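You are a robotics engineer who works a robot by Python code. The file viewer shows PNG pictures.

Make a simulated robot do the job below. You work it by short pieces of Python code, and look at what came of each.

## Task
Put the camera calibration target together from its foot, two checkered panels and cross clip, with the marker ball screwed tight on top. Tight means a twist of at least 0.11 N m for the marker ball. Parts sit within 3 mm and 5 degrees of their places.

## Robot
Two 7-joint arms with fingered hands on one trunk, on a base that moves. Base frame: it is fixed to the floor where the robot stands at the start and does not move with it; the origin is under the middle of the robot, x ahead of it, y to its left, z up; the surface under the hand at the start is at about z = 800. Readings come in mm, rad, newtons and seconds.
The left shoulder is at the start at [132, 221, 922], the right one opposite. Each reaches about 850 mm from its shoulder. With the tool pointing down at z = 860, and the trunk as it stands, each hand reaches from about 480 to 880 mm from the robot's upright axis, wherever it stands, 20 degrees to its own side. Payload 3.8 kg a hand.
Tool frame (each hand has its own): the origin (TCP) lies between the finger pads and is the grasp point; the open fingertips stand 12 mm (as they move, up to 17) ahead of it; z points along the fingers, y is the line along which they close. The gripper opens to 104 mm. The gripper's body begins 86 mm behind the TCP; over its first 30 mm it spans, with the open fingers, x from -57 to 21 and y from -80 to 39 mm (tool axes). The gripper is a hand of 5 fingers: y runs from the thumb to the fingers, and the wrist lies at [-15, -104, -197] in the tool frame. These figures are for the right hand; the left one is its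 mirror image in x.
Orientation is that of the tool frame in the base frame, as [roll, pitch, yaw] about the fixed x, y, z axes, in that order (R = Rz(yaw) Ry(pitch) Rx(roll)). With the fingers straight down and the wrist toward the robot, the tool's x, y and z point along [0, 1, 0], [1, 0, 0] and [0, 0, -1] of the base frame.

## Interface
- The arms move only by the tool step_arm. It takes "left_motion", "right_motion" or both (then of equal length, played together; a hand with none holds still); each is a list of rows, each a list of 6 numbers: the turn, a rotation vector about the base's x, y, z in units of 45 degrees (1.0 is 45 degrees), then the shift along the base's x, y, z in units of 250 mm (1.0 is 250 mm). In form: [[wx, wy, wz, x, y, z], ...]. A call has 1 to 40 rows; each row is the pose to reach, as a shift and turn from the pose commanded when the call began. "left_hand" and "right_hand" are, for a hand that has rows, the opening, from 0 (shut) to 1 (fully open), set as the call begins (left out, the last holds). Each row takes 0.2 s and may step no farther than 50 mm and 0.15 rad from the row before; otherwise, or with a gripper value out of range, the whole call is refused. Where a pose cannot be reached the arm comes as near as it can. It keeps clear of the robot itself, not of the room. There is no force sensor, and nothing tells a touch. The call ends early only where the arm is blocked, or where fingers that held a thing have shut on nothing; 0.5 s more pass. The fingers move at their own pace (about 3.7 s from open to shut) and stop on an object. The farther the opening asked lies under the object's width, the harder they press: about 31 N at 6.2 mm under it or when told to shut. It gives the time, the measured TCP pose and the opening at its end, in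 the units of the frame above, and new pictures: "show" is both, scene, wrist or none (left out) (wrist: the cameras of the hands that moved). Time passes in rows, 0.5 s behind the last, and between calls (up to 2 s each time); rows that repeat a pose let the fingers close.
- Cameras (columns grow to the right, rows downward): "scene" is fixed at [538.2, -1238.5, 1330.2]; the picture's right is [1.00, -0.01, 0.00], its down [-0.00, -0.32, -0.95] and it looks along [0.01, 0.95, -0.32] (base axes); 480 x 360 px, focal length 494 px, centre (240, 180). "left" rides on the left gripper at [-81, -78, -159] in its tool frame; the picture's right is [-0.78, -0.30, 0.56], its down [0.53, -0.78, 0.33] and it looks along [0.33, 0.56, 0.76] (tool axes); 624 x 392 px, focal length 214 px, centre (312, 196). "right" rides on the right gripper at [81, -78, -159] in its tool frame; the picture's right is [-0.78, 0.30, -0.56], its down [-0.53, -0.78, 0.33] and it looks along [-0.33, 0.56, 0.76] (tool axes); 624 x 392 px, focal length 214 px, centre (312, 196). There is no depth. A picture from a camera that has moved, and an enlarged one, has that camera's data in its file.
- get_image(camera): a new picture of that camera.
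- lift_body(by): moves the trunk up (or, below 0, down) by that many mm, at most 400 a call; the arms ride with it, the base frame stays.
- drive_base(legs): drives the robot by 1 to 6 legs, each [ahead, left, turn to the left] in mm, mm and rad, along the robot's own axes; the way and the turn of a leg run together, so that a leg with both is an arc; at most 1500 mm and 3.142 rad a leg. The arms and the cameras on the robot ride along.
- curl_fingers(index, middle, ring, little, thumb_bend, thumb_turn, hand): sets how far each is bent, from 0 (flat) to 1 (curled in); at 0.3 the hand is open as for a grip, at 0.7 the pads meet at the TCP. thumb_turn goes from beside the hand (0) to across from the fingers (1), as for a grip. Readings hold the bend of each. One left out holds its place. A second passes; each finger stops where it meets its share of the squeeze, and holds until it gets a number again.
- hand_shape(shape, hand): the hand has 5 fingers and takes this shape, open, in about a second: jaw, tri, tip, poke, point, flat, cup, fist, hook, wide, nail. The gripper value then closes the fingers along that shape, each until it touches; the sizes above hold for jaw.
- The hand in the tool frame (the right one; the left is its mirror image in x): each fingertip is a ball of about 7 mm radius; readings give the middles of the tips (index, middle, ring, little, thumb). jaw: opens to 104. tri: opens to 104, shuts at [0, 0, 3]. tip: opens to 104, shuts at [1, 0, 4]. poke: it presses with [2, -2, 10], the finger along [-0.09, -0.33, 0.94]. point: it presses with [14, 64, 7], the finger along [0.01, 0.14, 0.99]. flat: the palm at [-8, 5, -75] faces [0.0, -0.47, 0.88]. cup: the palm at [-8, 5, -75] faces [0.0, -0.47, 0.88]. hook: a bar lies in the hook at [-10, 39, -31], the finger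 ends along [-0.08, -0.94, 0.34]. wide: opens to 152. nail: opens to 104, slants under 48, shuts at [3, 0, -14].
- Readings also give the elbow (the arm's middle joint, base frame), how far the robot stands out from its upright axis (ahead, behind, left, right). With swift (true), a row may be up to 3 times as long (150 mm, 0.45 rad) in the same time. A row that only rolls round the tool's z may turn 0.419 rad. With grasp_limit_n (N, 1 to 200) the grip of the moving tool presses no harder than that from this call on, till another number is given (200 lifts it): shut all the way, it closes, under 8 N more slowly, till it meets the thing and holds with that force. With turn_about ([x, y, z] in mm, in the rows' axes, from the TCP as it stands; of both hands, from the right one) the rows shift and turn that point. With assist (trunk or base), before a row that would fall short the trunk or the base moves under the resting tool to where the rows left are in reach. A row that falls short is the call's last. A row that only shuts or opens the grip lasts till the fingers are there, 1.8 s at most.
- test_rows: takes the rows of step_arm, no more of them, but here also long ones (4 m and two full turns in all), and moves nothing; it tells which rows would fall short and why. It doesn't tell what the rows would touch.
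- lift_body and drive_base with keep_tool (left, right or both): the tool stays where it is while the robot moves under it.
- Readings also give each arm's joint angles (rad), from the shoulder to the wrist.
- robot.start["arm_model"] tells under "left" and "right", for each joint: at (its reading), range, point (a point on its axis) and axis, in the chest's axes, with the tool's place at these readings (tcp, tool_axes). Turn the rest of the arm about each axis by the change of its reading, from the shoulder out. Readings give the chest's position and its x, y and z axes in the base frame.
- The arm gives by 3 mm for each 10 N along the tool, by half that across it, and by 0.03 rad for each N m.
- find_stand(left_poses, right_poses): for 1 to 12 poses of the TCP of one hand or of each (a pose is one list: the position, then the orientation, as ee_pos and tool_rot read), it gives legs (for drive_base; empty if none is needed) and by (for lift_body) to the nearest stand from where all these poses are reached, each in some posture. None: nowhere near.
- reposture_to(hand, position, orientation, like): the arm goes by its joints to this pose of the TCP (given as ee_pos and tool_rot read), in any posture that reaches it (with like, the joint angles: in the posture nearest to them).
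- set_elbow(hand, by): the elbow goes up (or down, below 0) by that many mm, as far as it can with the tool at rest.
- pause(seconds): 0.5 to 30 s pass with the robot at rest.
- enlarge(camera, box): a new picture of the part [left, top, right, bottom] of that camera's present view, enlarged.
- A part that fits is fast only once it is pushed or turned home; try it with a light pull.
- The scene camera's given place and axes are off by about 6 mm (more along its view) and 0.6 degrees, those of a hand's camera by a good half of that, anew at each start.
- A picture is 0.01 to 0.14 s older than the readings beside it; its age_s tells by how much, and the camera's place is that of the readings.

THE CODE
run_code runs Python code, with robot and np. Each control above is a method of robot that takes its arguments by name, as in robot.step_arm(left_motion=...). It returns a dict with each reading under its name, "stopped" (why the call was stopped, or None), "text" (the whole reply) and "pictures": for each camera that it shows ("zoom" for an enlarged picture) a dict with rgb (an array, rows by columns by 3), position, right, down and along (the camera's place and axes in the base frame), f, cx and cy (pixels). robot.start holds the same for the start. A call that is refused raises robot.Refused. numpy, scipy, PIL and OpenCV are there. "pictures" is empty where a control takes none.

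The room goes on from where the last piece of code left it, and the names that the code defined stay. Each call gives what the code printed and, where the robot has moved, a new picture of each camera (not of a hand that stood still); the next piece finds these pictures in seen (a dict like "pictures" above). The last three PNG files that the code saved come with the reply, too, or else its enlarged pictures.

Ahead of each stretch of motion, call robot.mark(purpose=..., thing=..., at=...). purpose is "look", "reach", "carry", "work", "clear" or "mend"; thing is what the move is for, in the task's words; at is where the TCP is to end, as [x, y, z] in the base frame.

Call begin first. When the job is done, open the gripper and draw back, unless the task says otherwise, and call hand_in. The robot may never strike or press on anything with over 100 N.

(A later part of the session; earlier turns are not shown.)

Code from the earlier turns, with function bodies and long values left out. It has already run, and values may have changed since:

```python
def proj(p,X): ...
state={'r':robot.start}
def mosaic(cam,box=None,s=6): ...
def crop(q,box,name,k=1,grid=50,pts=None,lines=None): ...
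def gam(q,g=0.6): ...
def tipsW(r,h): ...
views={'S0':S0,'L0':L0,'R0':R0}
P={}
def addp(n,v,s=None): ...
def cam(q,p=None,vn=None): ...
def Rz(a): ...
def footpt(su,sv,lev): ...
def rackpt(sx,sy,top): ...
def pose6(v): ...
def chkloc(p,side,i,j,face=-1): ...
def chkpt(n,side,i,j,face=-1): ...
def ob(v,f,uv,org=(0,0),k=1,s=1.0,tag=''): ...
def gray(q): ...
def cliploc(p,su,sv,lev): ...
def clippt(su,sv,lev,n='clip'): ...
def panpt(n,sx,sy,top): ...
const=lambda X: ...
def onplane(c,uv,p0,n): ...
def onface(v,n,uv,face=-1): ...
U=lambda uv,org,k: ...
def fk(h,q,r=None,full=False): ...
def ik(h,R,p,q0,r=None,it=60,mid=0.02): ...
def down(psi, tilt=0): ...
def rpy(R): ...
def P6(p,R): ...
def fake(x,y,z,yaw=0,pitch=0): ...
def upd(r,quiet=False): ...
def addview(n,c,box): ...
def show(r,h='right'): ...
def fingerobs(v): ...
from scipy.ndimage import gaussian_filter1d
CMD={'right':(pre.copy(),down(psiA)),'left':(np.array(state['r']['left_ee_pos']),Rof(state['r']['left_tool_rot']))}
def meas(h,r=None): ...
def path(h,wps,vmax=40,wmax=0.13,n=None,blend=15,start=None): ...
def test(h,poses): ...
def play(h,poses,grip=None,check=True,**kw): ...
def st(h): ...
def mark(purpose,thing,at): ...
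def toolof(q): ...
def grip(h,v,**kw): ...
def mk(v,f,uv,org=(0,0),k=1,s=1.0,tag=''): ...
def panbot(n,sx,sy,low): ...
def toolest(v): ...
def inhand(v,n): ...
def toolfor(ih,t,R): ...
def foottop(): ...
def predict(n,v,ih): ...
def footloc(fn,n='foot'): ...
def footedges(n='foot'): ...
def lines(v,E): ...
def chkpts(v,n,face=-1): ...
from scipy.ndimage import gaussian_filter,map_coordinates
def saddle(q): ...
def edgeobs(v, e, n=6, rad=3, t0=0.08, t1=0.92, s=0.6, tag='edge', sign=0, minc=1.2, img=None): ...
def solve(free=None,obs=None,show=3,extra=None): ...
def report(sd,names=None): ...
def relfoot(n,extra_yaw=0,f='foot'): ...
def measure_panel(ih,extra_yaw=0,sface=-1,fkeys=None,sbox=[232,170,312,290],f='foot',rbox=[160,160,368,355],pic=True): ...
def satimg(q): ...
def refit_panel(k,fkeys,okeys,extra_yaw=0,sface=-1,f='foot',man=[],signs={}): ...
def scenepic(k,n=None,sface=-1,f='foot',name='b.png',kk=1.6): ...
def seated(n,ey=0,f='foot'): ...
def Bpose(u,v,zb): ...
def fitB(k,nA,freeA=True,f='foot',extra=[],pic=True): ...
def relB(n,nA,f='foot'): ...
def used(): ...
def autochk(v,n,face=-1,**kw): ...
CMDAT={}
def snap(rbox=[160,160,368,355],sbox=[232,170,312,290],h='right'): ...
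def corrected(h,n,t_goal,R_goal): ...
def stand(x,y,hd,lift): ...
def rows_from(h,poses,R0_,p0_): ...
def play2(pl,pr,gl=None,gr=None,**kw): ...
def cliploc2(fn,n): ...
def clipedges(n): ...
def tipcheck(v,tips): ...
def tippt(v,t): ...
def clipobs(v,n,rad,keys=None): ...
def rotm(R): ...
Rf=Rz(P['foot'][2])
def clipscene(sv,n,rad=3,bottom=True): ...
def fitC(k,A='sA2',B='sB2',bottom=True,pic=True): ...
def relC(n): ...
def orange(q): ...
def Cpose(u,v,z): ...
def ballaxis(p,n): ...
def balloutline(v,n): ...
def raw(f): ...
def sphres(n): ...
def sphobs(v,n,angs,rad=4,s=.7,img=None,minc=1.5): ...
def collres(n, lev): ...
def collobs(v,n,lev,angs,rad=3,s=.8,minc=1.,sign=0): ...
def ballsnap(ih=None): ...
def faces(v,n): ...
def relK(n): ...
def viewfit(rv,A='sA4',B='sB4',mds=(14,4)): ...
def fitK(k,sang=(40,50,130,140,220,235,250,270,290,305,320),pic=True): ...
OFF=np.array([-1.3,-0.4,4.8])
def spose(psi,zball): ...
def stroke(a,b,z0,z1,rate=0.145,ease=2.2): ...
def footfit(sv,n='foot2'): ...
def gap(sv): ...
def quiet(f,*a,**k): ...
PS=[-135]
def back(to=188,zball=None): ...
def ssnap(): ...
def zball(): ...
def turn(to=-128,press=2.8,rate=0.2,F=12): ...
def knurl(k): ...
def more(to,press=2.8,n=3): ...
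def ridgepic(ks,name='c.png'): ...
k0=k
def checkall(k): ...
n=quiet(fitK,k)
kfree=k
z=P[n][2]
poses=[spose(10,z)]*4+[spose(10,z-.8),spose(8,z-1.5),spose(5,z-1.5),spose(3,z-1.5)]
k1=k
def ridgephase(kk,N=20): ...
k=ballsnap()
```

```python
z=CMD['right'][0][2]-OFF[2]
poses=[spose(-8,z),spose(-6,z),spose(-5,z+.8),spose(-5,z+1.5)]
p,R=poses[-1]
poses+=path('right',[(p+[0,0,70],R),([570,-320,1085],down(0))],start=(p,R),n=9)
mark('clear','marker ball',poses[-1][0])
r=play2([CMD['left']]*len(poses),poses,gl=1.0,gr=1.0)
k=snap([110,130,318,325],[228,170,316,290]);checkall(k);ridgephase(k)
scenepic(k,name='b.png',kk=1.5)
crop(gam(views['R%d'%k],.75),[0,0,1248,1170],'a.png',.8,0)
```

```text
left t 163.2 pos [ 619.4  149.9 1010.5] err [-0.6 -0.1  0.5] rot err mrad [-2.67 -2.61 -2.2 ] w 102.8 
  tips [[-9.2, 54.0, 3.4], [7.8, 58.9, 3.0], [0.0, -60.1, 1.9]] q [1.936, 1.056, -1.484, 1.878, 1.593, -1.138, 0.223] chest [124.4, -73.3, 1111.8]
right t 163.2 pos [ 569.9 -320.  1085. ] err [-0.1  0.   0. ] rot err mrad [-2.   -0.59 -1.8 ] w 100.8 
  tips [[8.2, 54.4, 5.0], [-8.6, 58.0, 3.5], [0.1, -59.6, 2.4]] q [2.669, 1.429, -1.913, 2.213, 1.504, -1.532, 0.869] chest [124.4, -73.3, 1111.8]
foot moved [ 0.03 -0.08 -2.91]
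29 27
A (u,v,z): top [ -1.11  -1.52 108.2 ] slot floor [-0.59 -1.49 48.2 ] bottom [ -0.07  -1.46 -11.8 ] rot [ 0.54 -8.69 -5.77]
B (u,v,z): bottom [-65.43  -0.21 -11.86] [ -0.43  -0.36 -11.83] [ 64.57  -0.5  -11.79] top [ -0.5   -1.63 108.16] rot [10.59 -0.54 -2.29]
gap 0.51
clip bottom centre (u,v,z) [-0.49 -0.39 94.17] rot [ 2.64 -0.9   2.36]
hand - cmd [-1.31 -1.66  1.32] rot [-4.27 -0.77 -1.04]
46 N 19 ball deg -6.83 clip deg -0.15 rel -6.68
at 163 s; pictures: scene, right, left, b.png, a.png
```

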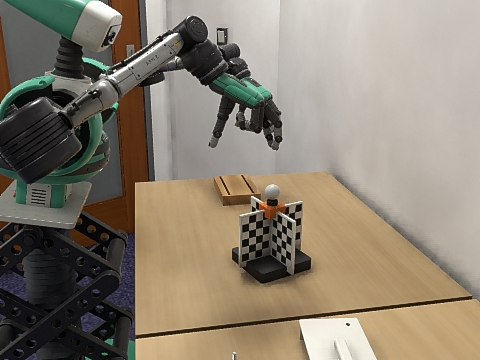

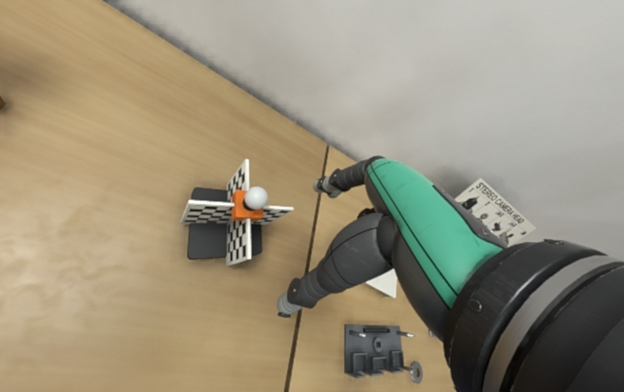

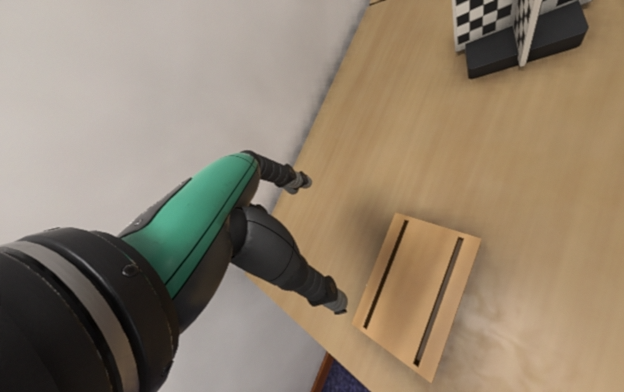

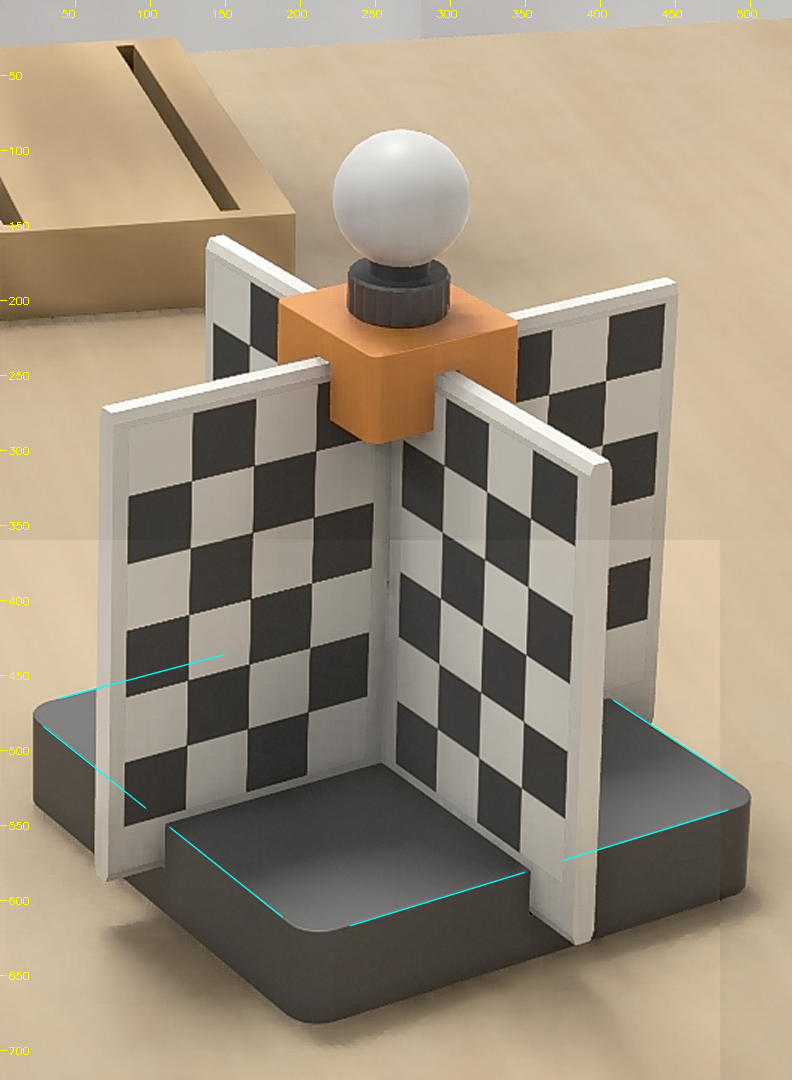

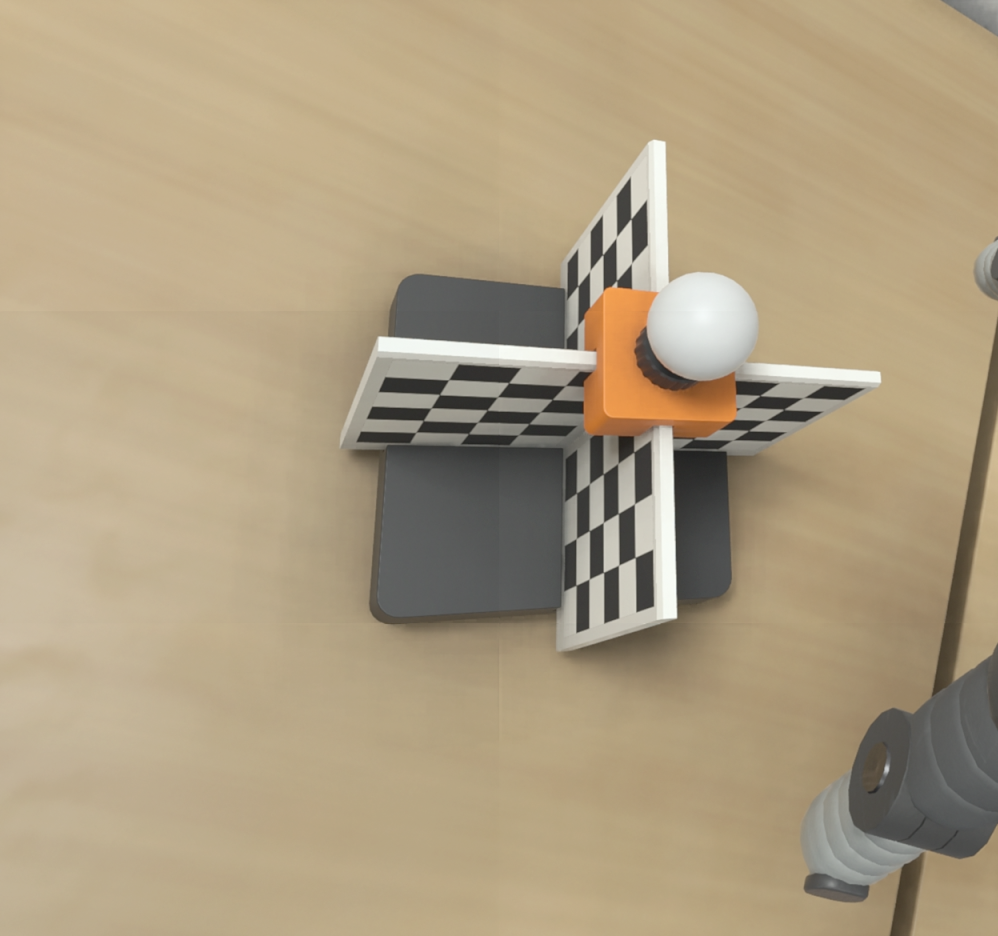

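```python
rv,sv='R%d'%k,'S%d'%k
P['cf']=P['cg'].copy();P['cf'][:3]=foottop()+Rf@[-.8,-1.4,94.5];E=clipedges('cf')
for rad in(4,2):
    o=edgeobs(sv,E['tu',1],n=6,rad=rad,s=.5)+edgeobs(sv,E['tv',-1],n=6,rad=rad,s=.5)+edgeobs(sv,E['tu',-1],n=3,t1=.3,rad=rad,s=.5,img=orange(views[sv]))+edgeobs(sv,E['tv',1],n=3,t0=.55,rad=rad,s=.5,img=orange(views[sv]))
    o+=edgeobs(rv,E['tu',-1],n=5,rad=rad)+edgeobs(rv,E['tv',-1],n=5,rad=rad)+edgeobs(rv,E['tv',1],n=3,t1=.3,rad=rad,img=orange(views[rv]))+edgeobs(rv,E['tu',1],n=2,t1=.2,rad=rad,img=orange(views[rv]))
    solve(['cf'],o,extra=[lambda p:p['cf'][3:5]/.01],show=0)
relC('cf')
P['bf']=np.r_[clippt(0,0,'t','cf')(P)+[0,0,28.2],0,0]
for rad in(5,2):
    o=sphobs(rv,'bf',range(0,360,20),rad=rad)+sphobs(sv,'bf',range(135,406,18),rad=rad,s=.5);solve(['bf'],o,extra=[lambda p:p['bf'][3:]/.001],show=0)
print('ball (u,v,z)',Rf.T@(P['bf'][:3]-foottop()))
q=mosaic('scene',[200,160,280,220]);c=cam(q)
crop(gam(q,.8),[0,0,480,360],'a.png',2,0,pts=[proj(c,rackpt(*x)(P)) for x in((-1,-1,1),(1,-1,1),(-1,1,1),(1,1,1))])
```

```text
rms 0.45 n 33
rms 0.45 n 33
clip bottom centre (u,v,z) [-0.84 -1.26 94.52] rot [ 2.03 -1.77 -3.53]
rms 0.68 n 34
rms 0.63 n 34
ball (u,v,z) [ -1.04  -1.2  144.53]
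at 163 s; pictures: a.png
```

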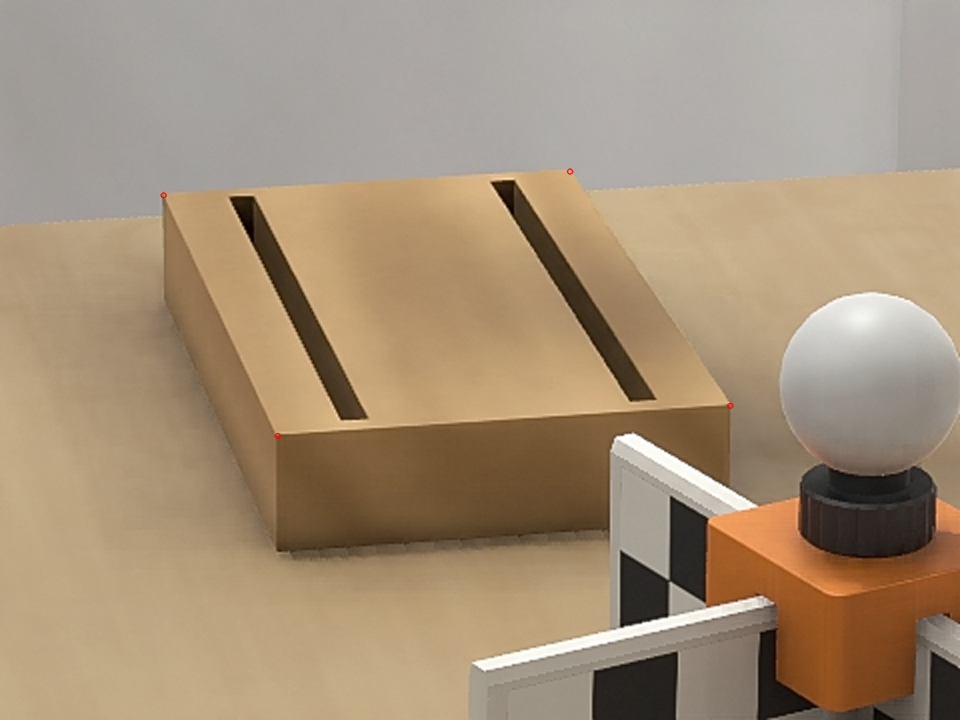

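Request:
hand_in()

```text
Handed in.
```

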